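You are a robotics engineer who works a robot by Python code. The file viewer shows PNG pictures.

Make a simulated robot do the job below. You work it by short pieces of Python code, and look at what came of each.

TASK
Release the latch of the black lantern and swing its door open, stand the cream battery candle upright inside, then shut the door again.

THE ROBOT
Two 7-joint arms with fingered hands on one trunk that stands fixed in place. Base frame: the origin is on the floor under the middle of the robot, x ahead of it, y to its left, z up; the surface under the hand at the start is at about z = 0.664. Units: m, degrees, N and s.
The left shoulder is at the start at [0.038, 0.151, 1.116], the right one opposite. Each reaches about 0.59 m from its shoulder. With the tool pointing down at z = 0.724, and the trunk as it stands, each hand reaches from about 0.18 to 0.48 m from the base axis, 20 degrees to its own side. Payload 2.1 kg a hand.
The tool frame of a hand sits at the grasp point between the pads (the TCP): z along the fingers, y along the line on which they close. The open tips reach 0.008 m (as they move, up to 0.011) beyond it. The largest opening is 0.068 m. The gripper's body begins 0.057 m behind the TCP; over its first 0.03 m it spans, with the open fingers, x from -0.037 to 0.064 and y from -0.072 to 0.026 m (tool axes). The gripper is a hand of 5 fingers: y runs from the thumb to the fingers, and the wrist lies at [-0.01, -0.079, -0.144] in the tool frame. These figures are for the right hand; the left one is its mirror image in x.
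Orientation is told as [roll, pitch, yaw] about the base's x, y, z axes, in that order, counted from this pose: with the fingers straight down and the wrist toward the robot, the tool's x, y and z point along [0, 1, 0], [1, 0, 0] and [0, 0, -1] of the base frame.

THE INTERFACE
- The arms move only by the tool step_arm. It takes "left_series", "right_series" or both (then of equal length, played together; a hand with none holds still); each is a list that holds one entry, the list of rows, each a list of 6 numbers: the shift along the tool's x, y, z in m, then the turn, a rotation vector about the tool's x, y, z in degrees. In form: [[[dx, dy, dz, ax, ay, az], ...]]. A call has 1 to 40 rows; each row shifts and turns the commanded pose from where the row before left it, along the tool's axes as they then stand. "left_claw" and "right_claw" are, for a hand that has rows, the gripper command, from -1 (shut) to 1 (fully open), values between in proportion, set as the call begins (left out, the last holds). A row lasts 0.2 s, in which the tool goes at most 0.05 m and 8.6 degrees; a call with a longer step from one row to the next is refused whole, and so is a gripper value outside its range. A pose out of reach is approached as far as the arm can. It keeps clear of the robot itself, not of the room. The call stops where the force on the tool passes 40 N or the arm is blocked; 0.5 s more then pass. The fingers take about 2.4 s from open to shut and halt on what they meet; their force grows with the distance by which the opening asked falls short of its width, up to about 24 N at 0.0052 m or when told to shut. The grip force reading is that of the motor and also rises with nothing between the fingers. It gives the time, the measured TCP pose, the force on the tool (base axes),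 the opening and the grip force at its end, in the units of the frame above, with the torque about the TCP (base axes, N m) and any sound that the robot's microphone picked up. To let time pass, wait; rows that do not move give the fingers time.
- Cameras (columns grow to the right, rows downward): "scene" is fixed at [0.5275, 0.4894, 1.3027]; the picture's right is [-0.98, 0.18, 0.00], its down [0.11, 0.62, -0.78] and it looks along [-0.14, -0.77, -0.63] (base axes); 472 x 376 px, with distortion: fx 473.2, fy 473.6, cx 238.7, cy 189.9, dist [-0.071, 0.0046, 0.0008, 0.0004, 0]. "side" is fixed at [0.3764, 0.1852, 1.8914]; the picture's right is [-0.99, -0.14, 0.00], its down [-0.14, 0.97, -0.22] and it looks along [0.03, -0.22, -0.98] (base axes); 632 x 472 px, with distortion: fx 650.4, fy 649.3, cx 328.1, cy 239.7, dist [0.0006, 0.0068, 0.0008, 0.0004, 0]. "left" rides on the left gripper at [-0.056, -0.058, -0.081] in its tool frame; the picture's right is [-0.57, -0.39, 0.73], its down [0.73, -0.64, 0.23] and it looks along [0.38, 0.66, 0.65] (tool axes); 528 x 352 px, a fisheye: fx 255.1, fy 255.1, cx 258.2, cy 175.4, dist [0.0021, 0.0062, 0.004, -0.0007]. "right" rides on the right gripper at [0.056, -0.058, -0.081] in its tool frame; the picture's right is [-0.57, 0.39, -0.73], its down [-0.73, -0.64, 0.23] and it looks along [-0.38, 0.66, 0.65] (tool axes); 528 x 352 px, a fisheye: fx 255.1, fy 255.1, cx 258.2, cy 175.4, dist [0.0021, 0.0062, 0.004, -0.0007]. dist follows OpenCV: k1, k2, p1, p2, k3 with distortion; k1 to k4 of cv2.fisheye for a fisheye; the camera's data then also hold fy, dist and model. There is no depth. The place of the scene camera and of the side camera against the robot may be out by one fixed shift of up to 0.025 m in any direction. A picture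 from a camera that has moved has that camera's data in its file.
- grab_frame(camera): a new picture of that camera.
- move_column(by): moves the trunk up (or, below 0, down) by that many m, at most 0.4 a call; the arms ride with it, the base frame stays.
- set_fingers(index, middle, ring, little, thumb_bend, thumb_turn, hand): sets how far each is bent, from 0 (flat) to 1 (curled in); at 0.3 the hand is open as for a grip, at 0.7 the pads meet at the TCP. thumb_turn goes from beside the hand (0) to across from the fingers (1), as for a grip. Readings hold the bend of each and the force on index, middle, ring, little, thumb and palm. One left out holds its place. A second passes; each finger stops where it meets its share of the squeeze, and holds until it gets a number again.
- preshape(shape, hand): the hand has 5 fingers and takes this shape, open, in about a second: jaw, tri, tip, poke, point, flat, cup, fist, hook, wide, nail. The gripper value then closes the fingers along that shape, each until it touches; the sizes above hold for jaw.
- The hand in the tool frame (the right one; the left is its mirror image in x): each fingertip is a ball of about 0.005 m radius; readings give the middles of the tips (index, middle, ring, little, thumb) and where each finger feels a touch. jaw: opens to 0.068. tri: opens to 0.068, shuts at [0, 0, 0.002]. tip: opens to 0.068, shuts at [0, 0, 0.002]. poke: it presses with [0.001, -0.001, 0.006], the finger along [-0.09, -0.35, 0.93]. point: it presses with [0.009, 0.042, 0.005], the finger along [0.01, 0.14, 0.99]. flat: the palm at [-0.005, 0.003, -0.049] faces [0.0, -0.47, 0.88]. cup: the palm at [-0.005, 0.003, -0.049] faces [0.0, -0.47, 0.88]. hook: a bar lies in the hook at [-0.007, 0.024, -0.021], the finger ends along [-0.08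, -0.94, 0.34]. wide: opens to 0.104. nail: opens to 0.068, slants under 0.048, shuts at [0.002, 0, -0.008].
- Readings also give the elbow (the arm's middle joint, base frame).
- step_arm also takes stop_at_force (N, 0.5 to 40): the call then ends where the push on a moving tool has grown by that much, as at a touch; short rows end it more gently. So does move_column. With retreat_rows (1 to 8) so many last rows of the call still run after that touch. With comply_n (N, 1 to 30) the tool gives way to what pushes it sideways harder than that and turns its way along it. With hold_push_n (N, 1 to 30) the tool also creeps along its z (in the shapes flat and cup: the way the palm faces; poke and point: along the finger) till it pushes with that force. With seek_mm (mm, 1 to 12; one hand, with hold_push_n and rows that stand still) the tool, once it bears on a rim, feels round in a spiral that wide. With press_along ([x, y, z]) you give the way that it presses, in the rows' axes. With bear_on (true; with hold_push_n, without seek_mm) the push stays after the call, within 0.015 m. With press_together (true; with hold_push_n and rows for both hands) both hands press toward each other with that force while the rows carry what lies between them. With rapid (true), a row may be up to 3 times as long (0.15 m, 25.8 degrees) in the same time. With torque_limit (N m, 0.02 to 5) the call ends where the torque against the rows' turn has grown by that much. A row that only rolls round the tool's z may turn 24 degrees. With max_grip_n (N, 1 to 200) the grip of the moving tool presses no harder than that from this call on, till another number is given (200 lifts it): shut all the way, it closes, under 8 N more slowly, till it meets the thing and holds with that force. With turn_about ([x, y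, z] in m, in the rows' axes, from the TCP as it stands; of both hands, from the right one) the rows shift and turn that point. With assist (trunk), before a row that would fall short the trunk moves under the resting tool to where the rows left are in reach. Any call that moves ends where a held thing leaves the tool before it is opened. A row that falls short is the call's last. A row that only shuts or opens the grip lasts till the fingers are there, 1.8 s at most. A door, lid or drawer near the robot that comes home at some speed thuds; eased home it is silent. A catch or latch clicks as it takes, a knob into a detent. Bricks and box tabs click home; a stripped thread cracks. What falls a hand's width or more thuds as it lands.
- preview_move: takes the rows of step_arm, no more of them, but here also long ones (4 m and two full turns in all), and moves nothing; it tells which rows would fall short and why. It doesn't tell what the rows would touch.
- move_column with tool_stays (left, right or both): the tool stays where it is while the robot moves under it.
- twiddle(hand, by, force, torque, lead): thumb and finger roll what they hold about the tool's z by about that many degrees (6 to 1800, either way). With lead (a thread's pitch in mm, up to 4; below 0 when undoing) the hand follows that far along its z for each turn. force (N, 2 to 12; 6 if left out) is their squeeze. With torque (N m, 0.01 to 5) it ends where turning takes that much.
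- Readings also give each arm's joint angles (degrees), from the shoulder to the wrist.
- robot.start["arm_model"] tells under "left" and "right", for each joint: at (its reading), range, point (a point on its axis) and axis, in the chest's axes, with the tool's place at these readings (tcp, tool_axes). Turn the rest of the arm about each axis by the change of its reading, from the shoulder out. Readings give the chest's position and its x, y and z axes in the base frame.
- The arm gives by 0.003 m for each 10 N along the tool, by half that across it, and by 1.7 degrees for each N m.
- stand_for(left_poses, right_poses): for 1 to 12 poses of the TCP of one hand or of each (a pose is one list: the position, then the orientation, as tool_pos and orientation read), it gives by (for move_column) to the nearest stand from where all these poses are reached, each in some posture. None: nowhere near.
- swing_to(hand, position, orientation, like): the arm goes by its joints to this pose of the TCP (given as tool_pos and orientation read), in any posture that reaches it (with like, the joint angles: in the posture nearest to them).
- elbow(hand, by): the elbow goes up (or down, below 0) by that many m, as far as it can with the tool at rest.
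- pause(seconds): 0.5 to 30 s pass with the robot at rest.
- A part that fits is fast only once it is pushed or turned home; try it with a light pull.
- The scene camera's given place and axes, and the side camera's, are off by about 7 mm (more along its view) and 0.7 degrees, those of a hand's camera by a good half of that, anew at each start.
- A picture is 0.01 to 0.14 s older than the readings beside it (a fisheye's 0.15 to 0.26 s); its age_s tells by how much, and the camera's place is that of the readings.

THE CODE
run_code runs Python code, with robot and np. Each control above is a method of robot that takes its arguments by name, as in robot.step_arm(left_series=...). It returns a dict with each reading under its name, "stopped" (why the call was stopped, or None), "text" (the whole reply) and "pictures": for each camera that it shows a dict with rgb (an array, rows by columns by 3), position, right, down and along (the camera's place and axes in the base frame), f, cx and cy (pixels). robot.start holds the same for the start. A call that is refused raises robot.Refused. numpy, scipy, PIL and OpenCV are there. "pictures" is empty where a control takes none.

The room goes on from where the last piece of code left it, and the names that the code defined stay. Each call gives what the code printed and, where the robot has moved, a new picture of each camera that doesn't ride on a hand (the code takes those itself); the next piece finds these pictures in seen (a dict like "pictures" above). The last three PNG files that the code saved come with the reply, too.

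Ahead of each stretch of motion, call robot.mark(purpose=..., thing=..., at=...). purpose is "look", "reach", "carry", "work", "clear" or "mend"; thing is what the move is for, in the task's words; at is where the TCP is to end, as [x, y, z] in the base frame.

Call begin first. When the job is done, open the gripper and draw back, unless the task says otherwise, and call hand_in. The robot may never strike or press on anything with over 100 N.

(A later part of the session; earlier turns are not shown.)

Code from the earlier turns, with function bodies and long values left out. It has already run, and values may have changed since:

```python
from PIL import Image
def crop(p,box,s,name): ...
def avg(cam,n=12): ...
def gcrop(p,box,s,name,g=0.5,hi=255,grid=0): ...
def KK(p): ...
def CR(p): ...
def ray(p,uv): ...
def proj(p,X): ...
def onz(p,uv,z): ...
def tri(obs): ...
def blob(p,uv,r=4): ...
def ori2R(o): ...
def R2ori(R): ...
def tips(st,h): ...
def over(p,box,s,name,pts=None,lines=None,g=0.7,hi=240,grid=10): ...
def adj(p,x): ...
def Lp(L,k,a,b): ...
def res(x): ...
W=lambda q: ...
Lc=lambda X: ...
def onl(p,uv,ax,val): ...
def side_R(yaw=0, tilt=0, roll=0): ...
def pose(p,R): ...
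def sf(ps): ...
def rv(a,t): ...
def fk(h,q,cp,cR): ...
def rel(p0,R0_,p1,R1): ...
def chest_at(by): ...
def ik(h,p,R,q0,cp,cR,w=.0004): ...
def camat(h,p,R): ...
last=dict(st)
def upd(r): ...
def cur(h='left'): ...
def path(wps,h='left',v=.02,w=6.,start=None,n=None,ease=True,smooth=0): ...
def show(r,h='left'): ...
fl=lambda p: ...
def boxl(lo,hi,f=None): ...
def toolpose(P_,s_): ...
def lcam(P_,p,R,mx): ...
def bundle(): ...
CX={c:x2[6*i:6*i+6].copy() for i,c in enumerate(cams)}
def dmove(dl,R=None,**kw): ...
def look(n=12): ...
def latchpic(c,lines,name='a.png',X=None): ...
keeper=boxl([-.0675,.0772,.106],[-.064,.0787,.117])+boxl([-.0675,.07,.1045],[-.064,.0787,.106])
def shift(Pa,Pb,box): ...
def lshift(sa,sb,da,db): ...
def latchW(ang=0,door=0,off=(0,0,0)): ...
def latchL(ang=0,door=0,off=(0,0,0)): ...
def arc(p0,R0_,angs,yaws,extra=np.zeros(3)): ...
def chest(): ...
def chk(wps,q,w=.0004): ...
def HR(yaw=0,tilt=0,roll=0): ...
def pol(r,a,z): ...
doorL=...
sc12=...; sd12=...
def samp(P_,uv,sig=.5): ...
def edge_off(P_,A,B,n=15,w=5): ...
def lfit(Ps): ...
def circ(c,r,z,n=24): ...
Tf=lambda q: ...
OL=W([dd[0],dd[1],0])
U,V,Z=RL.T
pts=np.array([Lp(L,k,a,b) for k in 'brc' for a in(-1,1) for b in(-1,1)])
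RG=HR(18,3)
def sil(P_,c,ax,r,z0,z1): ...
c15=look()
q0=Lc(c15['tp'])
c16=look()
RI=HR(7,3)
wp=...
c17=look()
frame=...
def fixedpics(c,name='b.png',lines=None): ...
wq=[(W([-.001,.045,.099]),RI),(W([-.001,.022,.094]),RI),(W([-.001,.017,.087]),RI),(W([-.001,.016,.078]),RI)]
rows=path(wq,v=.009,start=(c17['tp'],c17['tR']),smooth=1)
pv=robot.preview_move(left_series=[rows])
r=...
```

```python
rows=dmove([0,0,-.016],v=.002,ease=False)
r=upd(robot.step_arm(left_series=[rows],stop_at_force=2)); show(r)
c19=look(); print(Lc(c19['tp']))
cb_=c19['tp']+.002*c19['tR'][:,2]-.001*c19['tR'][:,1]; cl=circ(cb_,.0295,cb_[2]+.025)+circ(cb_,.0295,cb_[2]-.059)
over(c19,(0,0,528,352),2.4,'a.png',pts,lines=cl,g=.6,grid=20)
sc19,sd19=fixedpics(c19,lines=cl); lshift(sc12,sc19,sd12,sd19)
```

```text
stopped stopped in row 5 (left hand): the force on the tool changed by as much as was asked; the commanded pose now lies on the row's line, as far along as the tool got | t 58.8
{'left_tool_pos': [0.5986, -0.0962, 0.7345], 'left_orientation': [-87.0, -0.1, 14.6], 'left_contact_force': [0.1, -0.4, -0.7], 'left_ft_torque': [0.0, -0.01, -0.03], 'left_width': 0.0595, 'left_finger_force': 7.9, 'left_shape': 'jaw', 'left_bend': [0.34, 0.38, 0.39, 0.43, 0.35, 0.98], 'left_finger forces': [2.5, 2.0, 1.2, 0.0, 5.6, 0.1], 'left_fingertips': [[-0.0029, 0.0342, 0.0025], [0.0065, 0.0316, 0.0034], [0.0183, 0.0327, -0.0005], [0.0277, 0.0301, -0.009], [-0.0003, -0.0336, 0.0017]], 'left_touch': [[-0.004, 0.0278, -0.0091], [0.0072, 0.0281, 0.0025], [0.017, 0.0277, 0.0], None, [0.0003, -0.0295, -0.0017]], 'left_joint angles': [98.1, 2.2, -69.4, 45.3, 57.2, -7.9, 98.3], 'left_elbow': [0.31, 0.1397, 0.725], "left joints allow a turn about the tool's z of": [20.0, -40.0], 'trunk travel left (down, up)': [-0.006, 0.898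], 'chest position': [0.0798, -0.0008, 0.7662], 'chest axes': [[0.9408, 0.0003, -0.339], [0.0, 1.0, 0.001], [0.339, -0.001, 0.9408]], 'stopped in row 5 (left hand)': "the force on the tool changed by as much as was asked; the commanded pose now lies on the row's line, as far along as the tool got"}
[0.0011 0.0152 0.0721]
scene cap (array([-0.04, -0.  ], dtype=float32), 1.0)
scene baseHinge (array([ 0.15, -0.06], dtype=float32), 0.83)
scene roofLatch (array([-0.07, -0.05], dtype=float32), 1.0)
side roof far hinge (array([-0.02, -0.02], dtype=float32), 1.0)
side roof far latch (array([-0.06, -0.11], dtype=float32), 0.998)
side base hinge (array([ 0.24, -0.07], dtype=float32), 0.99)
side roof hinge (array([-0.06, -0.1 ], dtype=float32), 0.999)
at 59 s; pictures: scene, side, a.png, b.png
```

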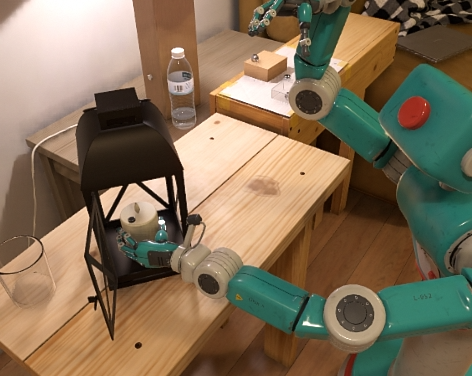

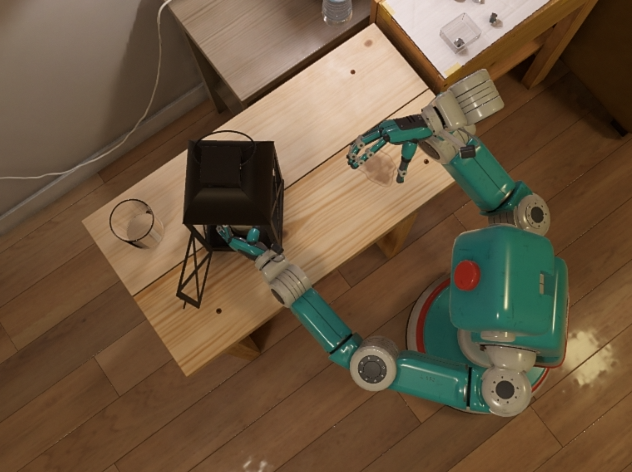

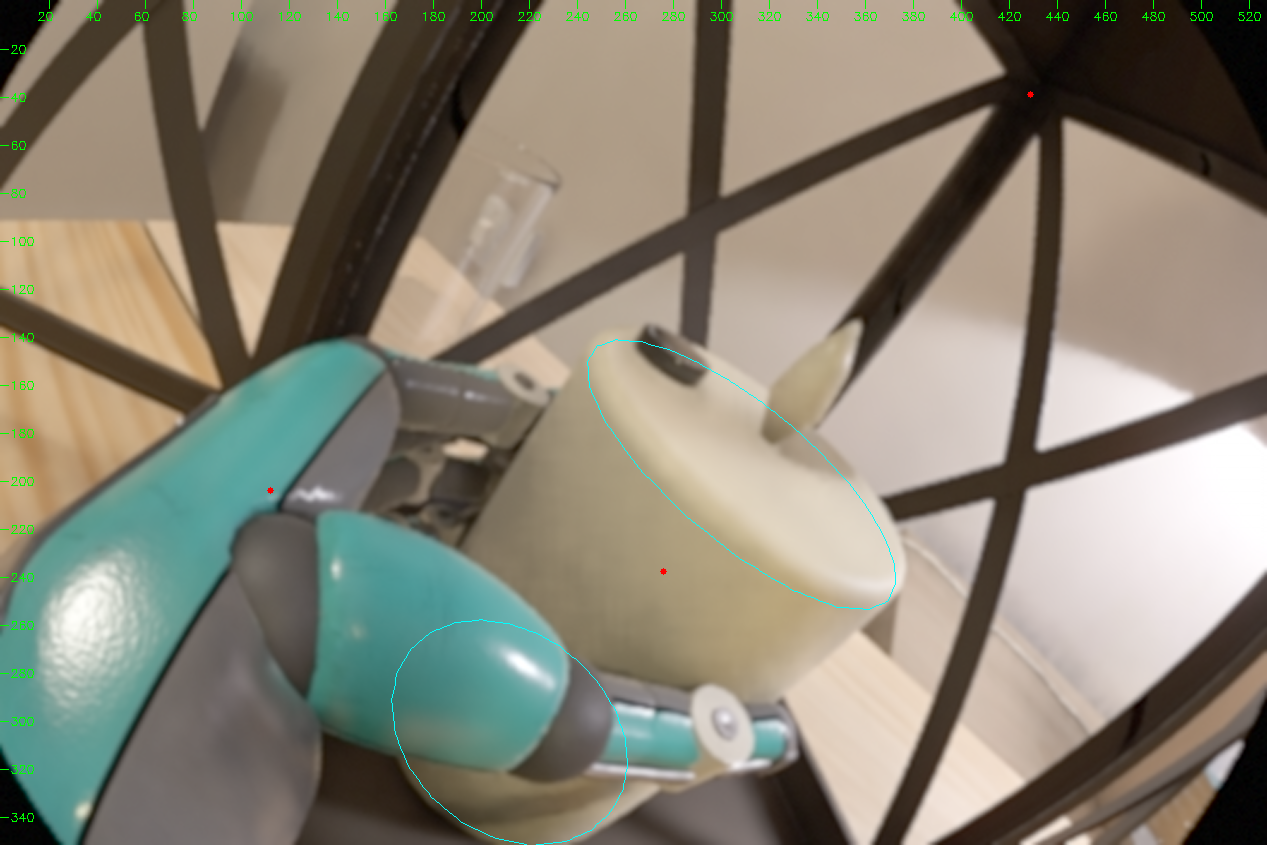

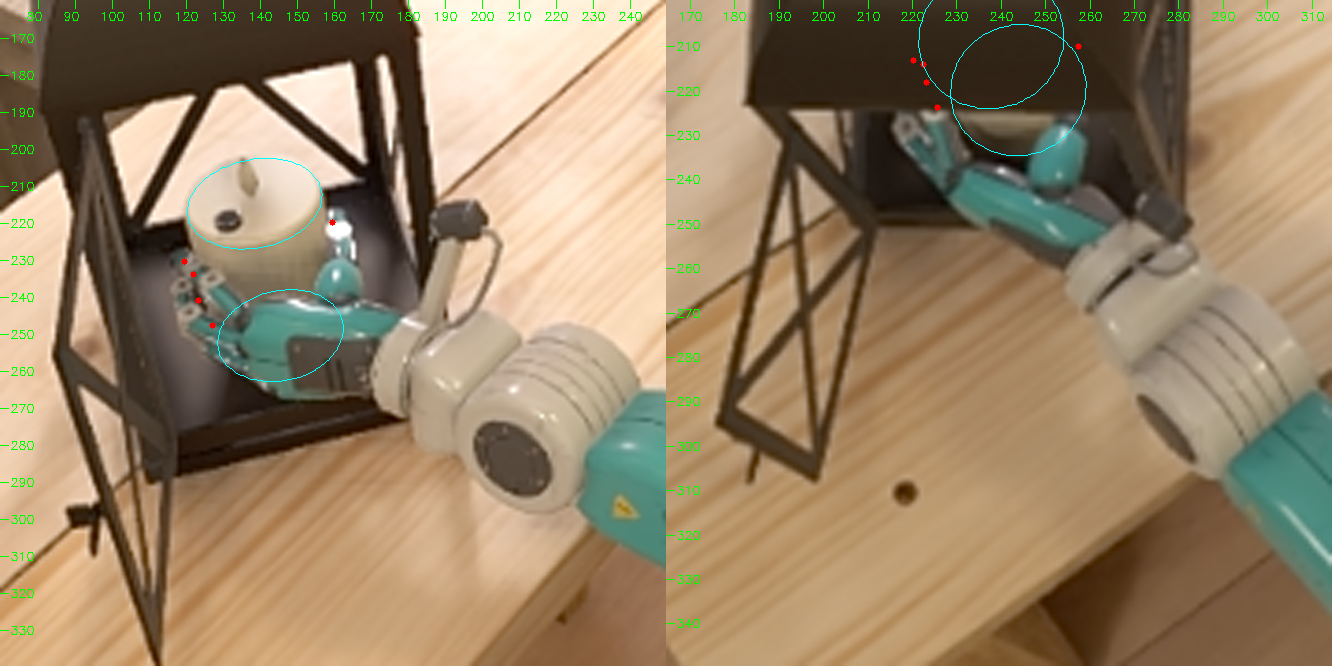

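```python
q0=Lc(c19['tp'])
wp=[(W([-.003,.05,.075]),RI),(W([-.002,.11,.08]),RI),(W([0,.15,.083]),HR(9,3))]
rows=[[0]*6]*3+path(wp,v=.012,start=(c19['tp'],c19['tR']),smooth=1); pv=robot.preview_move(left_series=[rows]); print(len(rows),pv['text'][:300])
if 'every row' in pv['text']:
    robot.mark(purpose='clear',thing='cream battery candle',at=fl(wp[-1][0]))
    r=upd(robot.step_arm(left_series=[rows],left_claw=1)); show(r)
    c20=look(); print(Lc(c20['tp']))
    over(c20,(0,0,528,352),2.4,'a.png',pts,lines=cl+doorL(100),g=.6,grid=20)
    sc20,sd20=fixedpics(c20,lines=cl+doorL(100)); lshift(sc12,sc20,sd12,sd20)
```

```text
16 every row is in reach
left fingertips at the last pose, as now bent (base frame): [[0.609, 0.044, 0.75], [0.607, 0.044, 0.74], [0.606, 0.048, 0.729], [0.601, 0.056, 0.72], [0.543, 0.025, 0.747]]
stopped None | t 64.7
{'left_tool_pos': [0.5778, 0.0398, 0.7474], 'left_orientation': [-87.1, -0.4, 16.8], 'left_contact_force': [0.2, 0.3, -0.1], 'left_ft_torque': [0.0, -0.02, 0.01], 'left_width': 0.0654, 'left_finger_force': 0.1, 'left_shape': 'jaw', 'left_bend': [0.32, 0.3, 0.3, 0.3, 0.33, 0.97], 'left_finger forces': [0.1, 0.0, 0.0, 0.0, 0.1, 0.0], 'left_fingertips': [[-0.0035, 0.037, 0.0023], [0.0066, 0.0376, 0.0035], [0.0187, 0.039, 0.0004], [0.0278, 0.0379, -0.0124], [0.0003, -0.0386, 0.0016]], 'left_joint angles': [94.4, 35.4, -68.1, 76.8, 66.2, -11.5, 96.3], 'left_elbow': [0.2805, 0.2583, 0.7177], "left joints allow a turn about the tool's z of": [60.0, -70.0], 'trunk travel left (down, up)': [-0.006, 0.898], 'chest position': [0.0796, -0.0001, 0.7661], 'chest axes': [[0.9408, 0.0, -0.3389], [0.0, 1.0, 0.0001], [0.3389, -0.0001, 0.9408]]}
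[-0.0014  0.1523  0.0835]
scene cap (array([ 0.02, -0.02], dtype=float32), 1.0)
scene baseHinge (array([ 0.04, -0.22], dtype=float32), 0.843)
scene roofLatch (array([ 0.01, -0.03], dtype=float32), 0.999)
side roof far hinge (array([ 0.09, -0.05], dtype=float32), 0.999)
side roof far latch (array([ 0.  , -0.08], dtype=float32), 0.999)
side base hinge (array([ 0.04, -0.08], dtype=float32), 0.999)
side roof hinge (array([ 0.  , -0.12], dtype=float32), 0.999)
at 65 s; pictures: scene, side, a.png, b.png
```

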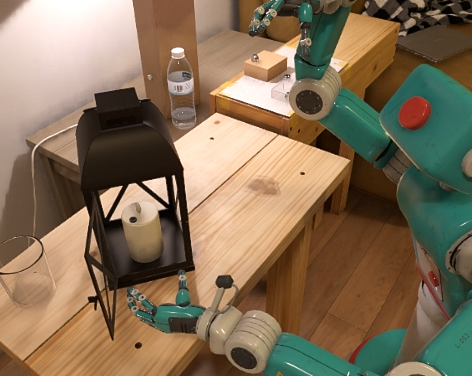

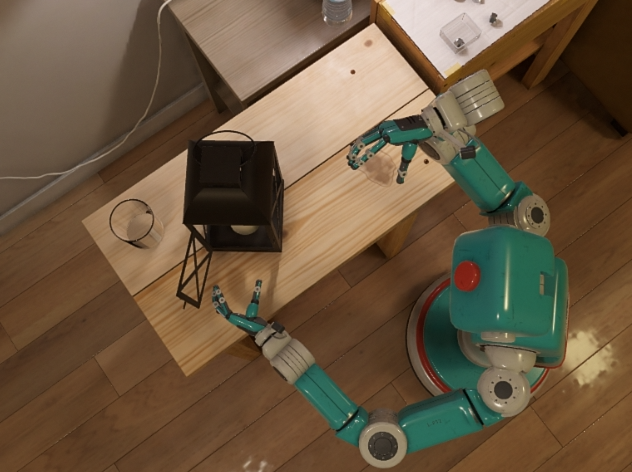

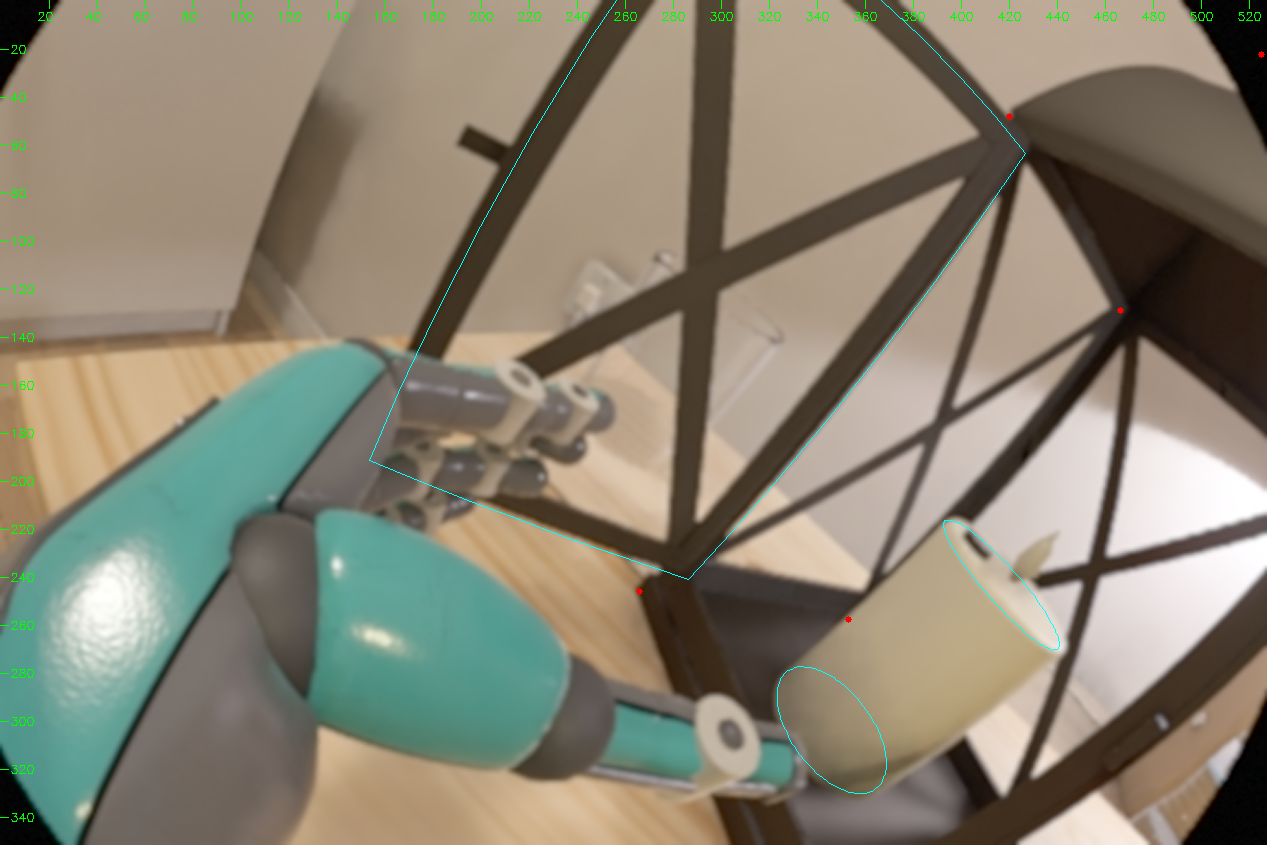

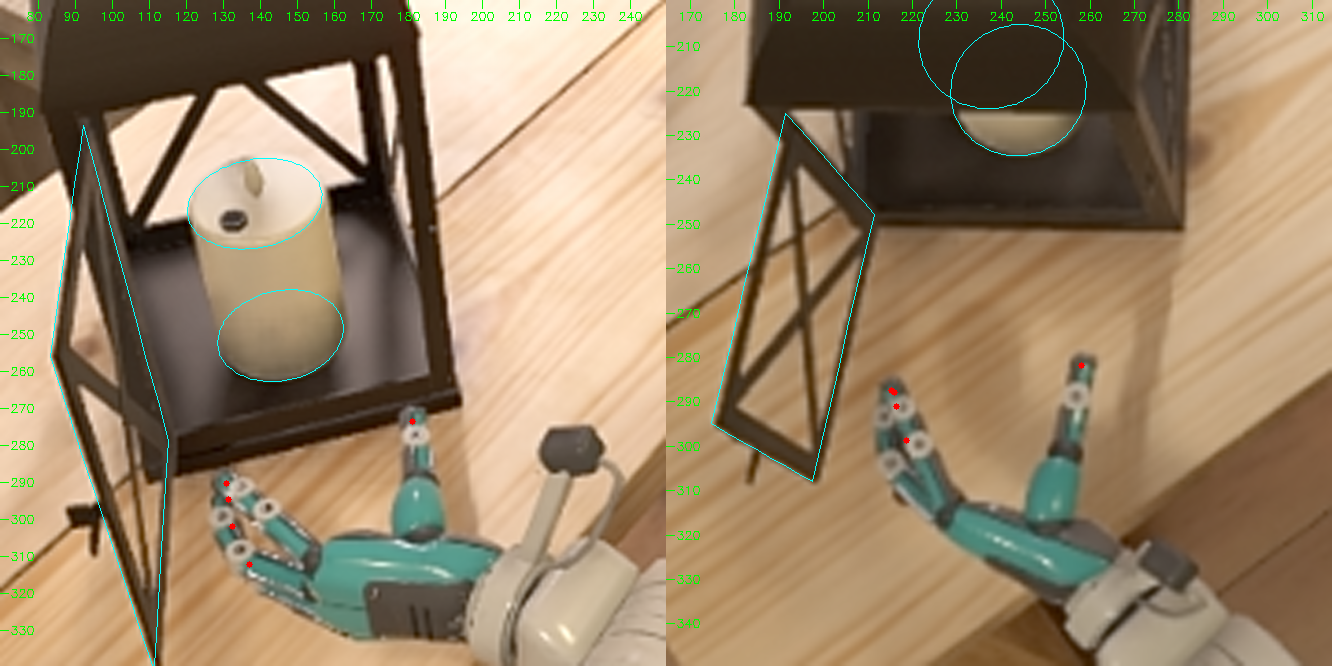

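```python
def edge_pose(phi,yaw,y,z,h=.082,tilt=12):
    R=HR(yaw,tilt); R2_=HR(yaw,0); return pol(.116,phi,h)-y*R2_[:,1]-z*R2_[:,2],R
def tip_pose(phi,yaw,r,gap=.0065,h=.082,tilt=12):
    R=HR(yaw,tilt); n=U*np.sin(np.radians(phi))+V*np.cos(np.radians(phi)); p=pol(r,phi,h)+gap*n-R@np.array([-.0035,.0375,.0025]); p[2]=OL[2]+h; return p,R
wpA=[(W([.008,.187,.083]),HR(13,7)),(W([.035,.196,.083]),HR(18,10)),(W([.059,.188,.082]),HR(22,12)),edge_pose(100,23,.018,-.015)]
wpB=[edge_pose(p_,y_,.027,-.015) for p_,y_ in [(99,20),(93,15),(86,11),(79,8),(72,6),(65,5)]]+[tip_pose(p_,5,r_) for p_,r_ in [(57,.096),(49,.095),(41,.095),(33,.095),(25,.096),(17,.097),(9,.098)]]
chk(wpA+wpB,last['left_joint angles'])
rowsA=path(wpA,v=.012,start=(c20['tp'],c20['tR']),smooth=1); rowsB=path(wpB,v=.01,start=wpA[-1])
pv=robot.preview_move(left_series=[rowsA+rowsB]); print(len(rowsA),len(rowsB),pv['text'][:300])
if 'every row' in pv['text']:
    robot.mark(purpose='reach',thing='door of the black lantern',at=fl(wpA[-1][0]))
    r=upd(robot.step_arm(left_series=[rowsA])); show(r)
    c21=look(); print(Lc(c21['tp']))
    over(c21,(0,0,528,352),2.4,'a.png',pts,lines=doorL(100),g=.6,grid=20)
    sc21,sd21=fixedpics(c21,lines=doorL(100))
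```

```text
[0.008 0.187 0.083] [ 97.  39. -70.  75.  72. -14.  91.] 0.0 elb [0.2765 0.2717 0.729 ] d 0.364
[0.035 0.196 0.083] [100.  35. -71.  66.  72. -17.  90.] 0.0 elb [0.2866 0.2569 0.7366] d 0.381
[0.059 0.188 0.082] [103.  27. -72.  53.  71. -17.  88.] 0.0 elb [0.3004 0.2286 0.7438] d 0.399
[0.0674 0.1644 0.082 ] [104.  19. -73.  44.  70. -16.  88.] 0.0 elb [0.3091 0.2006 0.7476] d 0.408
[0.0559 0.1622 0.082 ] [103.  23. -73.  50.  71. -17.  87.] 0.0 elb [0.3056 0.2132 0.7449] d 0.402
[0.0419 0.1654 0.082 ] [101.  26. -69.  55.  83. -20.  73.] 0.0 elb [0.3006 0.2266 0.7384] d 0.396
[0.0263 0.1668 0.082 ] [ 99.  30. -66.  61.  89. -22.  67.] 0.0 elb [0.2948 0.2394 0.7333] d 0.388
[0.0112 0.1663 0.082 ] [ 98.  33. -66.  67.  90. -23.  66.] 0.0 elb [0.2893 0.25   0.7301] d 0.379
[-0.0031  0.1636  0.082 ] [ 97.  35. -66.  72.  89. -23.  69.] 0.0 elb [0.2843 0.2591 0.7287] d 0.369
[-0.0166  0.1588  0.082 ] [ 97.  38. -67.  78.  84. -22.  76.] 0.0 elb [0.28   0.2661 0.7282] d 0.358
[-0.0265  0.1549  0.082 ] [ 96.  39. -67.  83.  76. -22.  84.] 0.0 elb [0.277  0.2702 0.7259] d 0.349
[-0.0371  0.1469  0.082 ] [ 94.  39. -65.  87.  66. -24.  93.] 0.0 elb [0.2757 0.2705 0.7207] d 0.339
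[-0.0471  0.1381  0.082 ] [ 92.  38. -62.  91.  59. -27.  99.] 0.0 elb [0.2754 0.2688 0.7148] d 0.331
[-0.0558  0.1281  0.082 ] [ 90.  37. -60.  94.  53. -30. 104.] 0.0 elb [0.2765 0.2649 0.7094] d 0.324
[-0.0639  0.1174  0.082 ] [ 89.  35. -59.  96.  47. -32. 108.] 0.0 elb [0.2783 0.2594 0.7043] d 0.318
[-0.0705  0.1055  0.082 ] [ 88.  33. -58.  98.  43. -35. 111.] 0.0 elb [0.2812 0.252  0.7001] d 0.315
[-0.0754  0.0926  0.082 ] [ 87.  30. -58.  98.  40. -37. 113.] 0.0 elb [0.2848 0.2428 0.6969] d 0.314
11 19 every row is in reach
left fingertips at the last pose, as now bent (base frame): [[0.547, -0.027, 0.748], [0.547, -0.025, 0.738], [0.547, -0.019, 0.727], [0.543, -0.005, 0.721], [0.472, -0.042, 0.745]]
stopped None | t 67.6
{'left_tool_pos': [0.6441, 0.0605, 0.7456], 'left_orientation': [-77.8, -0.1, 30.7], 'left_contact_force': [0.4, 0.1, 0.0], 'left_ft_torque': [0.0, -0.01, 0.01], 'left_width': 0.0654, 'left_finger_force': 0.0, 'left_shape': 'jaw', 'left_bend': [0.32, 0.3, 0.3, 0.3, 0.33, 0.97], 'left_finger forces': [0.0, 0.1, 0.1, 0.0, 0.1, 0.1], 'left_fingertips': [[-0.0035, 0.037, 0.0023], [0.0066, 0.0376, 0.0035], [0.0187, 0.039, 0.0004], [0.0278, 0.0379, -0.0124], [0.0003, -0.0386, 0.0016]], 'left_joint angles': [103.2, 20.6, -70.3, 48.0, 62.8, -18.6, 93.4], 'left_elbow': [0.3053, 0.2057, 0.7444], "left joints allow a turn about the tool's z of": [10.0, -30.0], 'trunk travel left (down, up)': [-0.006, 0.898], 'chest position': [0.0799, -0.0003, 0.766], 'chest axes': [[0.9407, 0.0001, -0.3393], [0.0, 1.0, 0.0004], [0.3393, -0.0004, 0.9407]]}
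[0.0678 0.1634 0.0826]
at 68 s; pictures: scene, side, a.png, b.png
```

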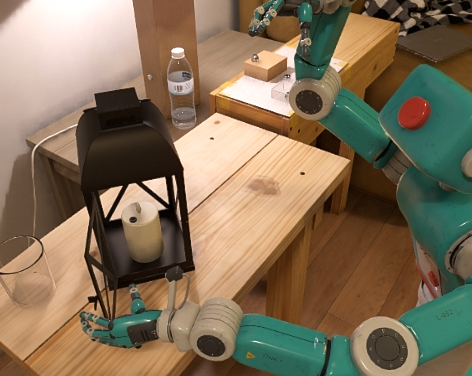

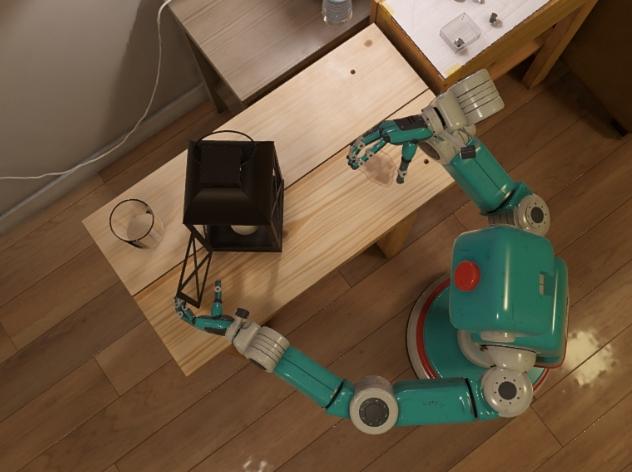

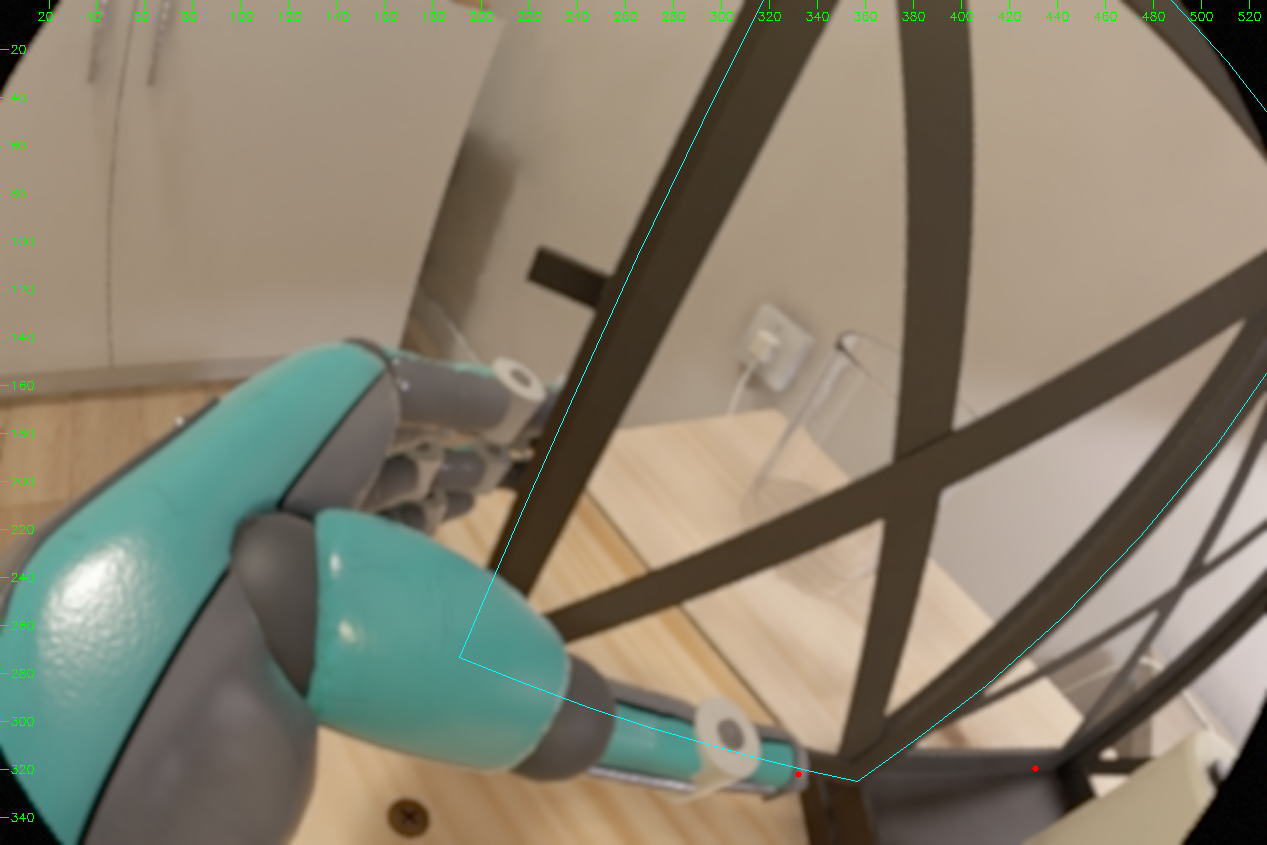

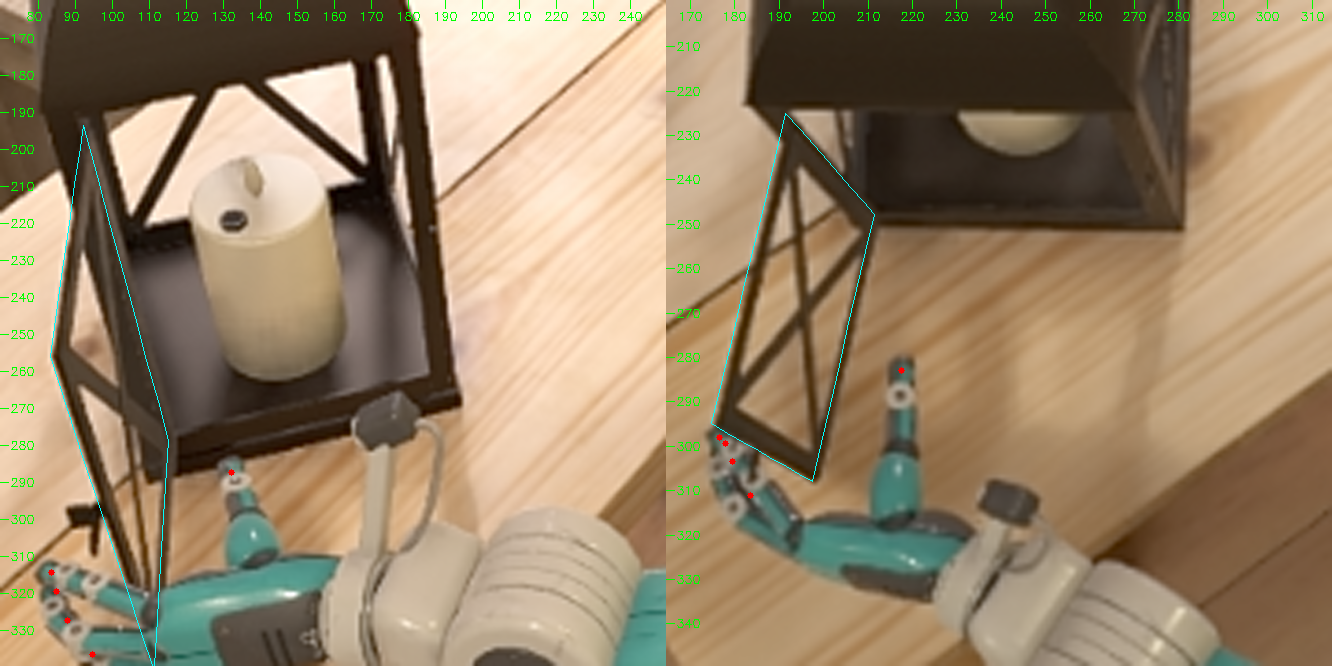

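```python
wpB2=wpB+[tip_pose(5,5,.098)]
rowsB=path(wpB2,v=.01,start=(c21['tp'],c21['tR']))
robot.mark(purpose='work',thing='door of the black lantern',at=fl(wpB2[-1][0]))
r=upd(robot.step_arm(left_series=[rowsB])); show(r)
c22=look(); print(Lc(c22['tp']),Lc(c22['tips']))
over(c22,(0,0,528,352),2.4,'a.png',pts,lines=doorL(5)+keeper+latchL(45,5),g=.6,grid=20)
sc22,sd22=fixedpics(c22,lines=doorL(5)); lshift(sc12,sc22,sd12,sd22)
latchpic(c22,latchL(45,5)+keeper,'c.png')
```

```text
stopped None | t 72.5
{'left_tool_pos': [0.5094, -0.0381, 0.7447], 'left_orientation': [-77.7, 0.3, 13.0], 'left_contact_force': [0.7, -0.3, 0.4], 'left_ft_torque': [0.0, -0.02, 0.0], 'left_width': 0.0654, 'left_finger_force': 0.1, 'left_shape': 'jaw', 'left_bend': [0.32, 0.3, 0.3, 0.3, 0.33, 0.97], 'left_finger forces': [0.1, 0.1, 0.0, 0.0, 0.1, 0.1], 'left_fingertips': [[-0.0036, 0.0369, 0.0014], [0.0066, 0.0376, 0.0035], [0.0187, 0.039, 0.0004], [0.0278, 0.0379, -0.0124], [0.0003, -0.0386, 0.0016]], 'left_joint angles': [91.2, 31.0, -63.0, 100.0, 35.8, -37.1, 121.6], 'left_elbow': [0.2862, 0.2441, 0.7085], "left joints allow a turn about the tool's z of": [110.0, -110.0], 'trunk travel left (down, up)': [-0.006, 0.898], 'chest position': [0.0795, 0.0003, 0.7657], 'chest axes': [[0.9406, 0.0001, -0.3394], [0.0, 1.0, 0.0004], [0.3394, -0.0004, 0.9406]]}
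[-0.079   0.0845  0.0812] [[-0.042   0.0858  0.0842]
 [-0.0414  0.086   0.0738]
 [-0.0406  0.0917  0.0626]
 [-0.0431  0.1059  0.0565]
 [-0.1173  0.0795  0.0808]]
scene cap (array([ 0.03, -0.03], dtype=float32), 1.0)
scene baseHinge (array([ 0.51, -0.59], dtype=float32), 0.724)
scene roofLatch (array([ 0.03, -0.05], dtype=float32), 1.0)
side roof far hinge (array([ 0.08, -0.08], dtype=float32), 0.999)
side roof far latch (array([ 0.03, -0.07], dtype=float32), 0.999)
side base hinge (array([ 0.24, -0.19], dtype=float32), 0.893)
side roof hinge (array([ 0.09, -0.28], dtype=float32), 0.982)
at 73 s; pictures: scene, side, a.png, b.png, c.png
```

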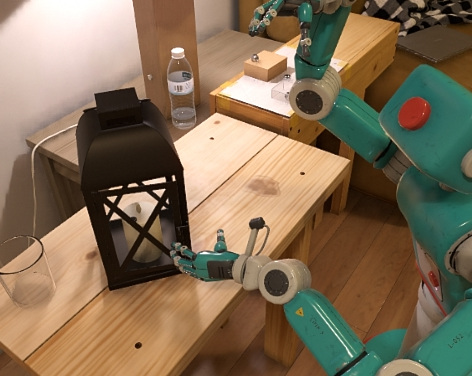

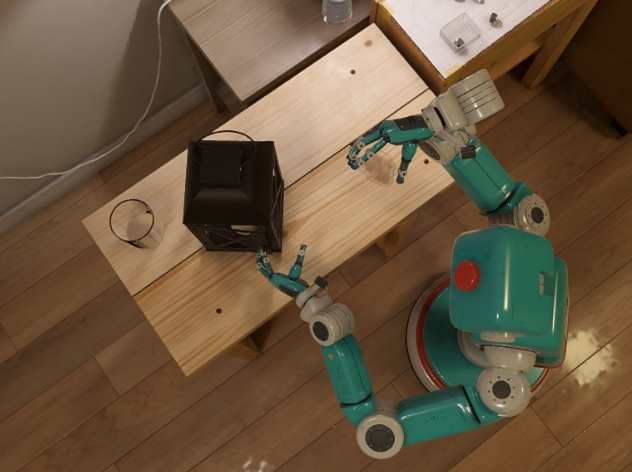

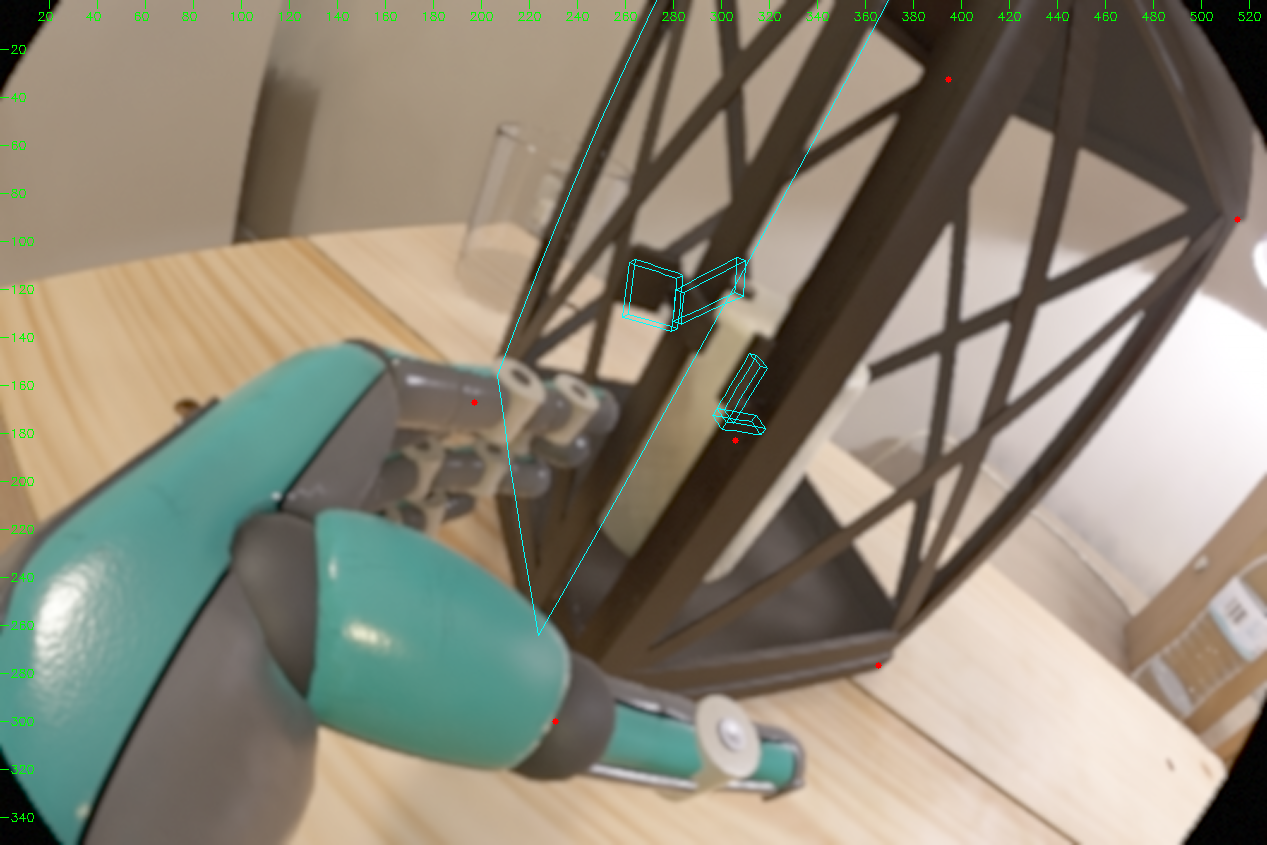

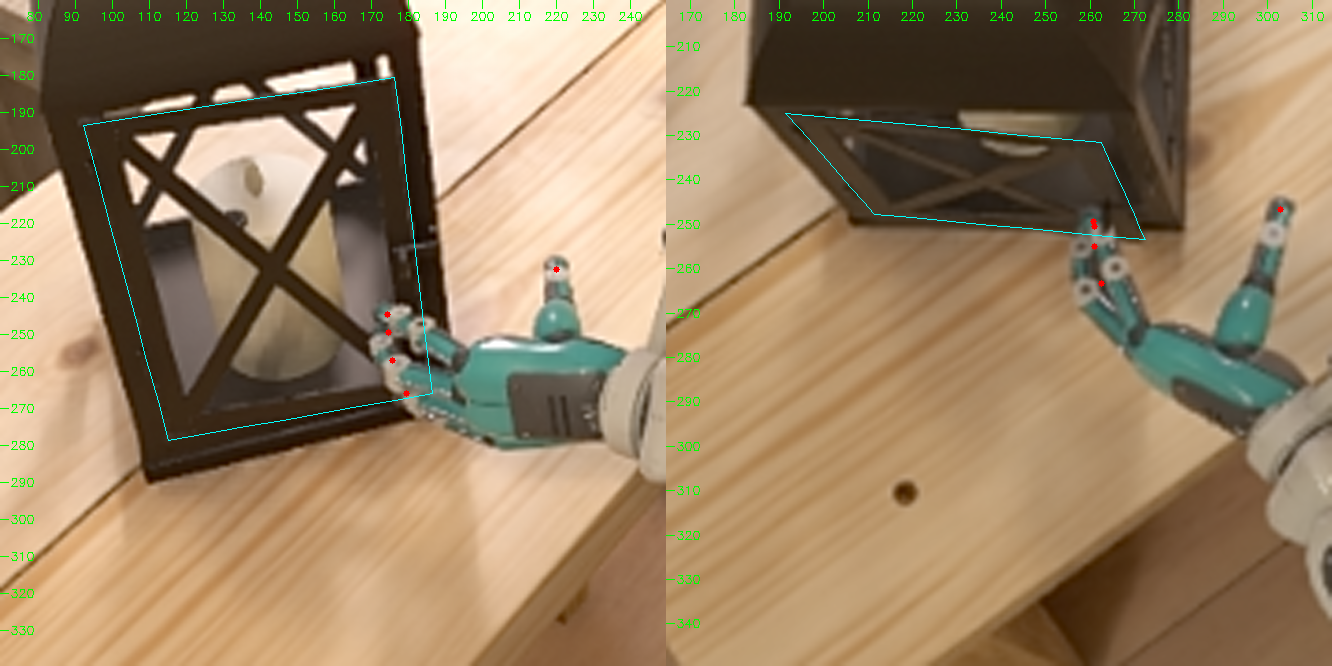

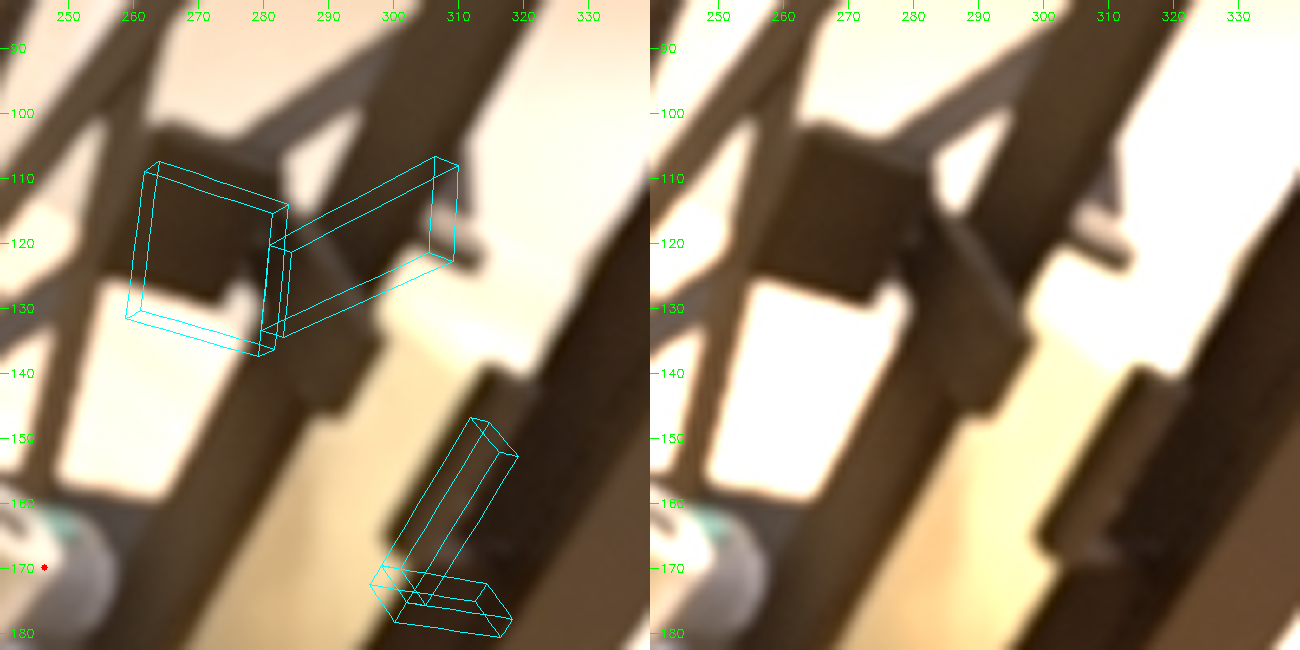

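```python
RT=HR(-2,0,0)
wp=[(W([-.076,.112,.087]),HR(3,9)),(W([-.062,.125,.106]),HR(0,3)),(W([-.051,.122,.117]),RT)]
rows=path(wp,v=.012,start=(c22['tp'],c22['tR']),smooth=1); pv=robot.preview_move(left_series=[rows]); print(len(rows),pv['text'][:200])
if 'every row' in pv['text']:
    robot.mark(purpose='reach',thing='latch of the black lantern',at=fl(W([-.051,.092,.117])))
    r=upd(robot.step_arm(left_series=[rows])); print(r['stopped'])
    r=upd(robot.preshape(shape='tip',hand='left'))
    c23=look(); print(Lc(c23['tp']))
    rows=path([(W([-.051,.106,.117]),RT)],n=8,start=(c23['tp'],c23['tR']))
    r=upd(robot.step_arm(left_series=[rows],left_claw=-.6)); show(r)
    c24=look(); print(Lc(c24['tp']),Lc(c24['tips'][[0,4]]))
    latchpic(c23,latchL(0,5)+keeper,'a.png'); latchpic(c24,latchL(0,5)+keeper,'c.png')
    sc24=adj(avg('scene'),CX['scene']); sd24=adj(avg('side'),CX['side'])
    a=over(sc24,(155,210,205,265),12,None,c24['tips'][[0,4]],lines=latchL(0,5)[:12],g=.7,hi=120); b=over(sc24,(155,210,205,265),12,None,g=.8,hi=80); Image.fromarray(np.hstack([a,b])).save('b.png')
```

```text
7 every row is in reach
left fingertips at the last pose, as now bent (base frame): [[0.569, 0.005, 0.784], [0.57, 0.004, 0.774], [0.571, 0.007, 0.762], [0.569, 0.02, 0.753], [0.493, -0.002, 0.781]]
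None
[-0.0509  0.123   0.117 ]
stopped None | t 77.8
{'left_tool_pos': [0.5344, -0.0132, 0.7814], 'left_orientation': [-90.1, 0.1, 5.9], 'left_contact_force': [-0.4, -0.5, 0.1], 'left_ft_torque': [-0.01, 0.06, -0.02], 'left_width': 0.0132, 'left_finger_force': 0.0, 'left_shape': 'tip', 'left_bend': [0.62, 0.93, 0.95, 0.96, 0.63, 1.0], 'left_finger forces': [0.1, 0.0, 0.0, 0.0, 0.1, 0.0], 'left_fingertips': [[-0.0005, 0.0101, 0.0031], [0.0055, -0.0023, -0.0315], [0.0162, -0.0049, -0.0357], [0.0229, -0.0053, -0.0398], [0.0003, -0.0122, 0.0016]], 'left_joint angles': [102.0, 34.8, -75.4, 84.9, 73.8, -9.5, 98.8], 'left_elbow': [0.2858, 0.2551, 0.743], "left joints allow a turn about the tool's z of": [70.0, -80.0], 'trunk travel left (down, up)': [-0.006, 0.898], 'chest position': [0.0798, -0.0002, 0.7665], 'chest axes': [[0.9412, 0.0001, -0.3379], [0.0, 1.0, 0.0002], [0.3379, -0.0002, 0.9412]]}
[-0.0507  0.1057  0.1182] [[-0.0407  0.1023  0.1187]
 [-0.0629  0.1045  0.1179]]
at 78 s; pictures: scene, side, a.png, c.png, b.png
```

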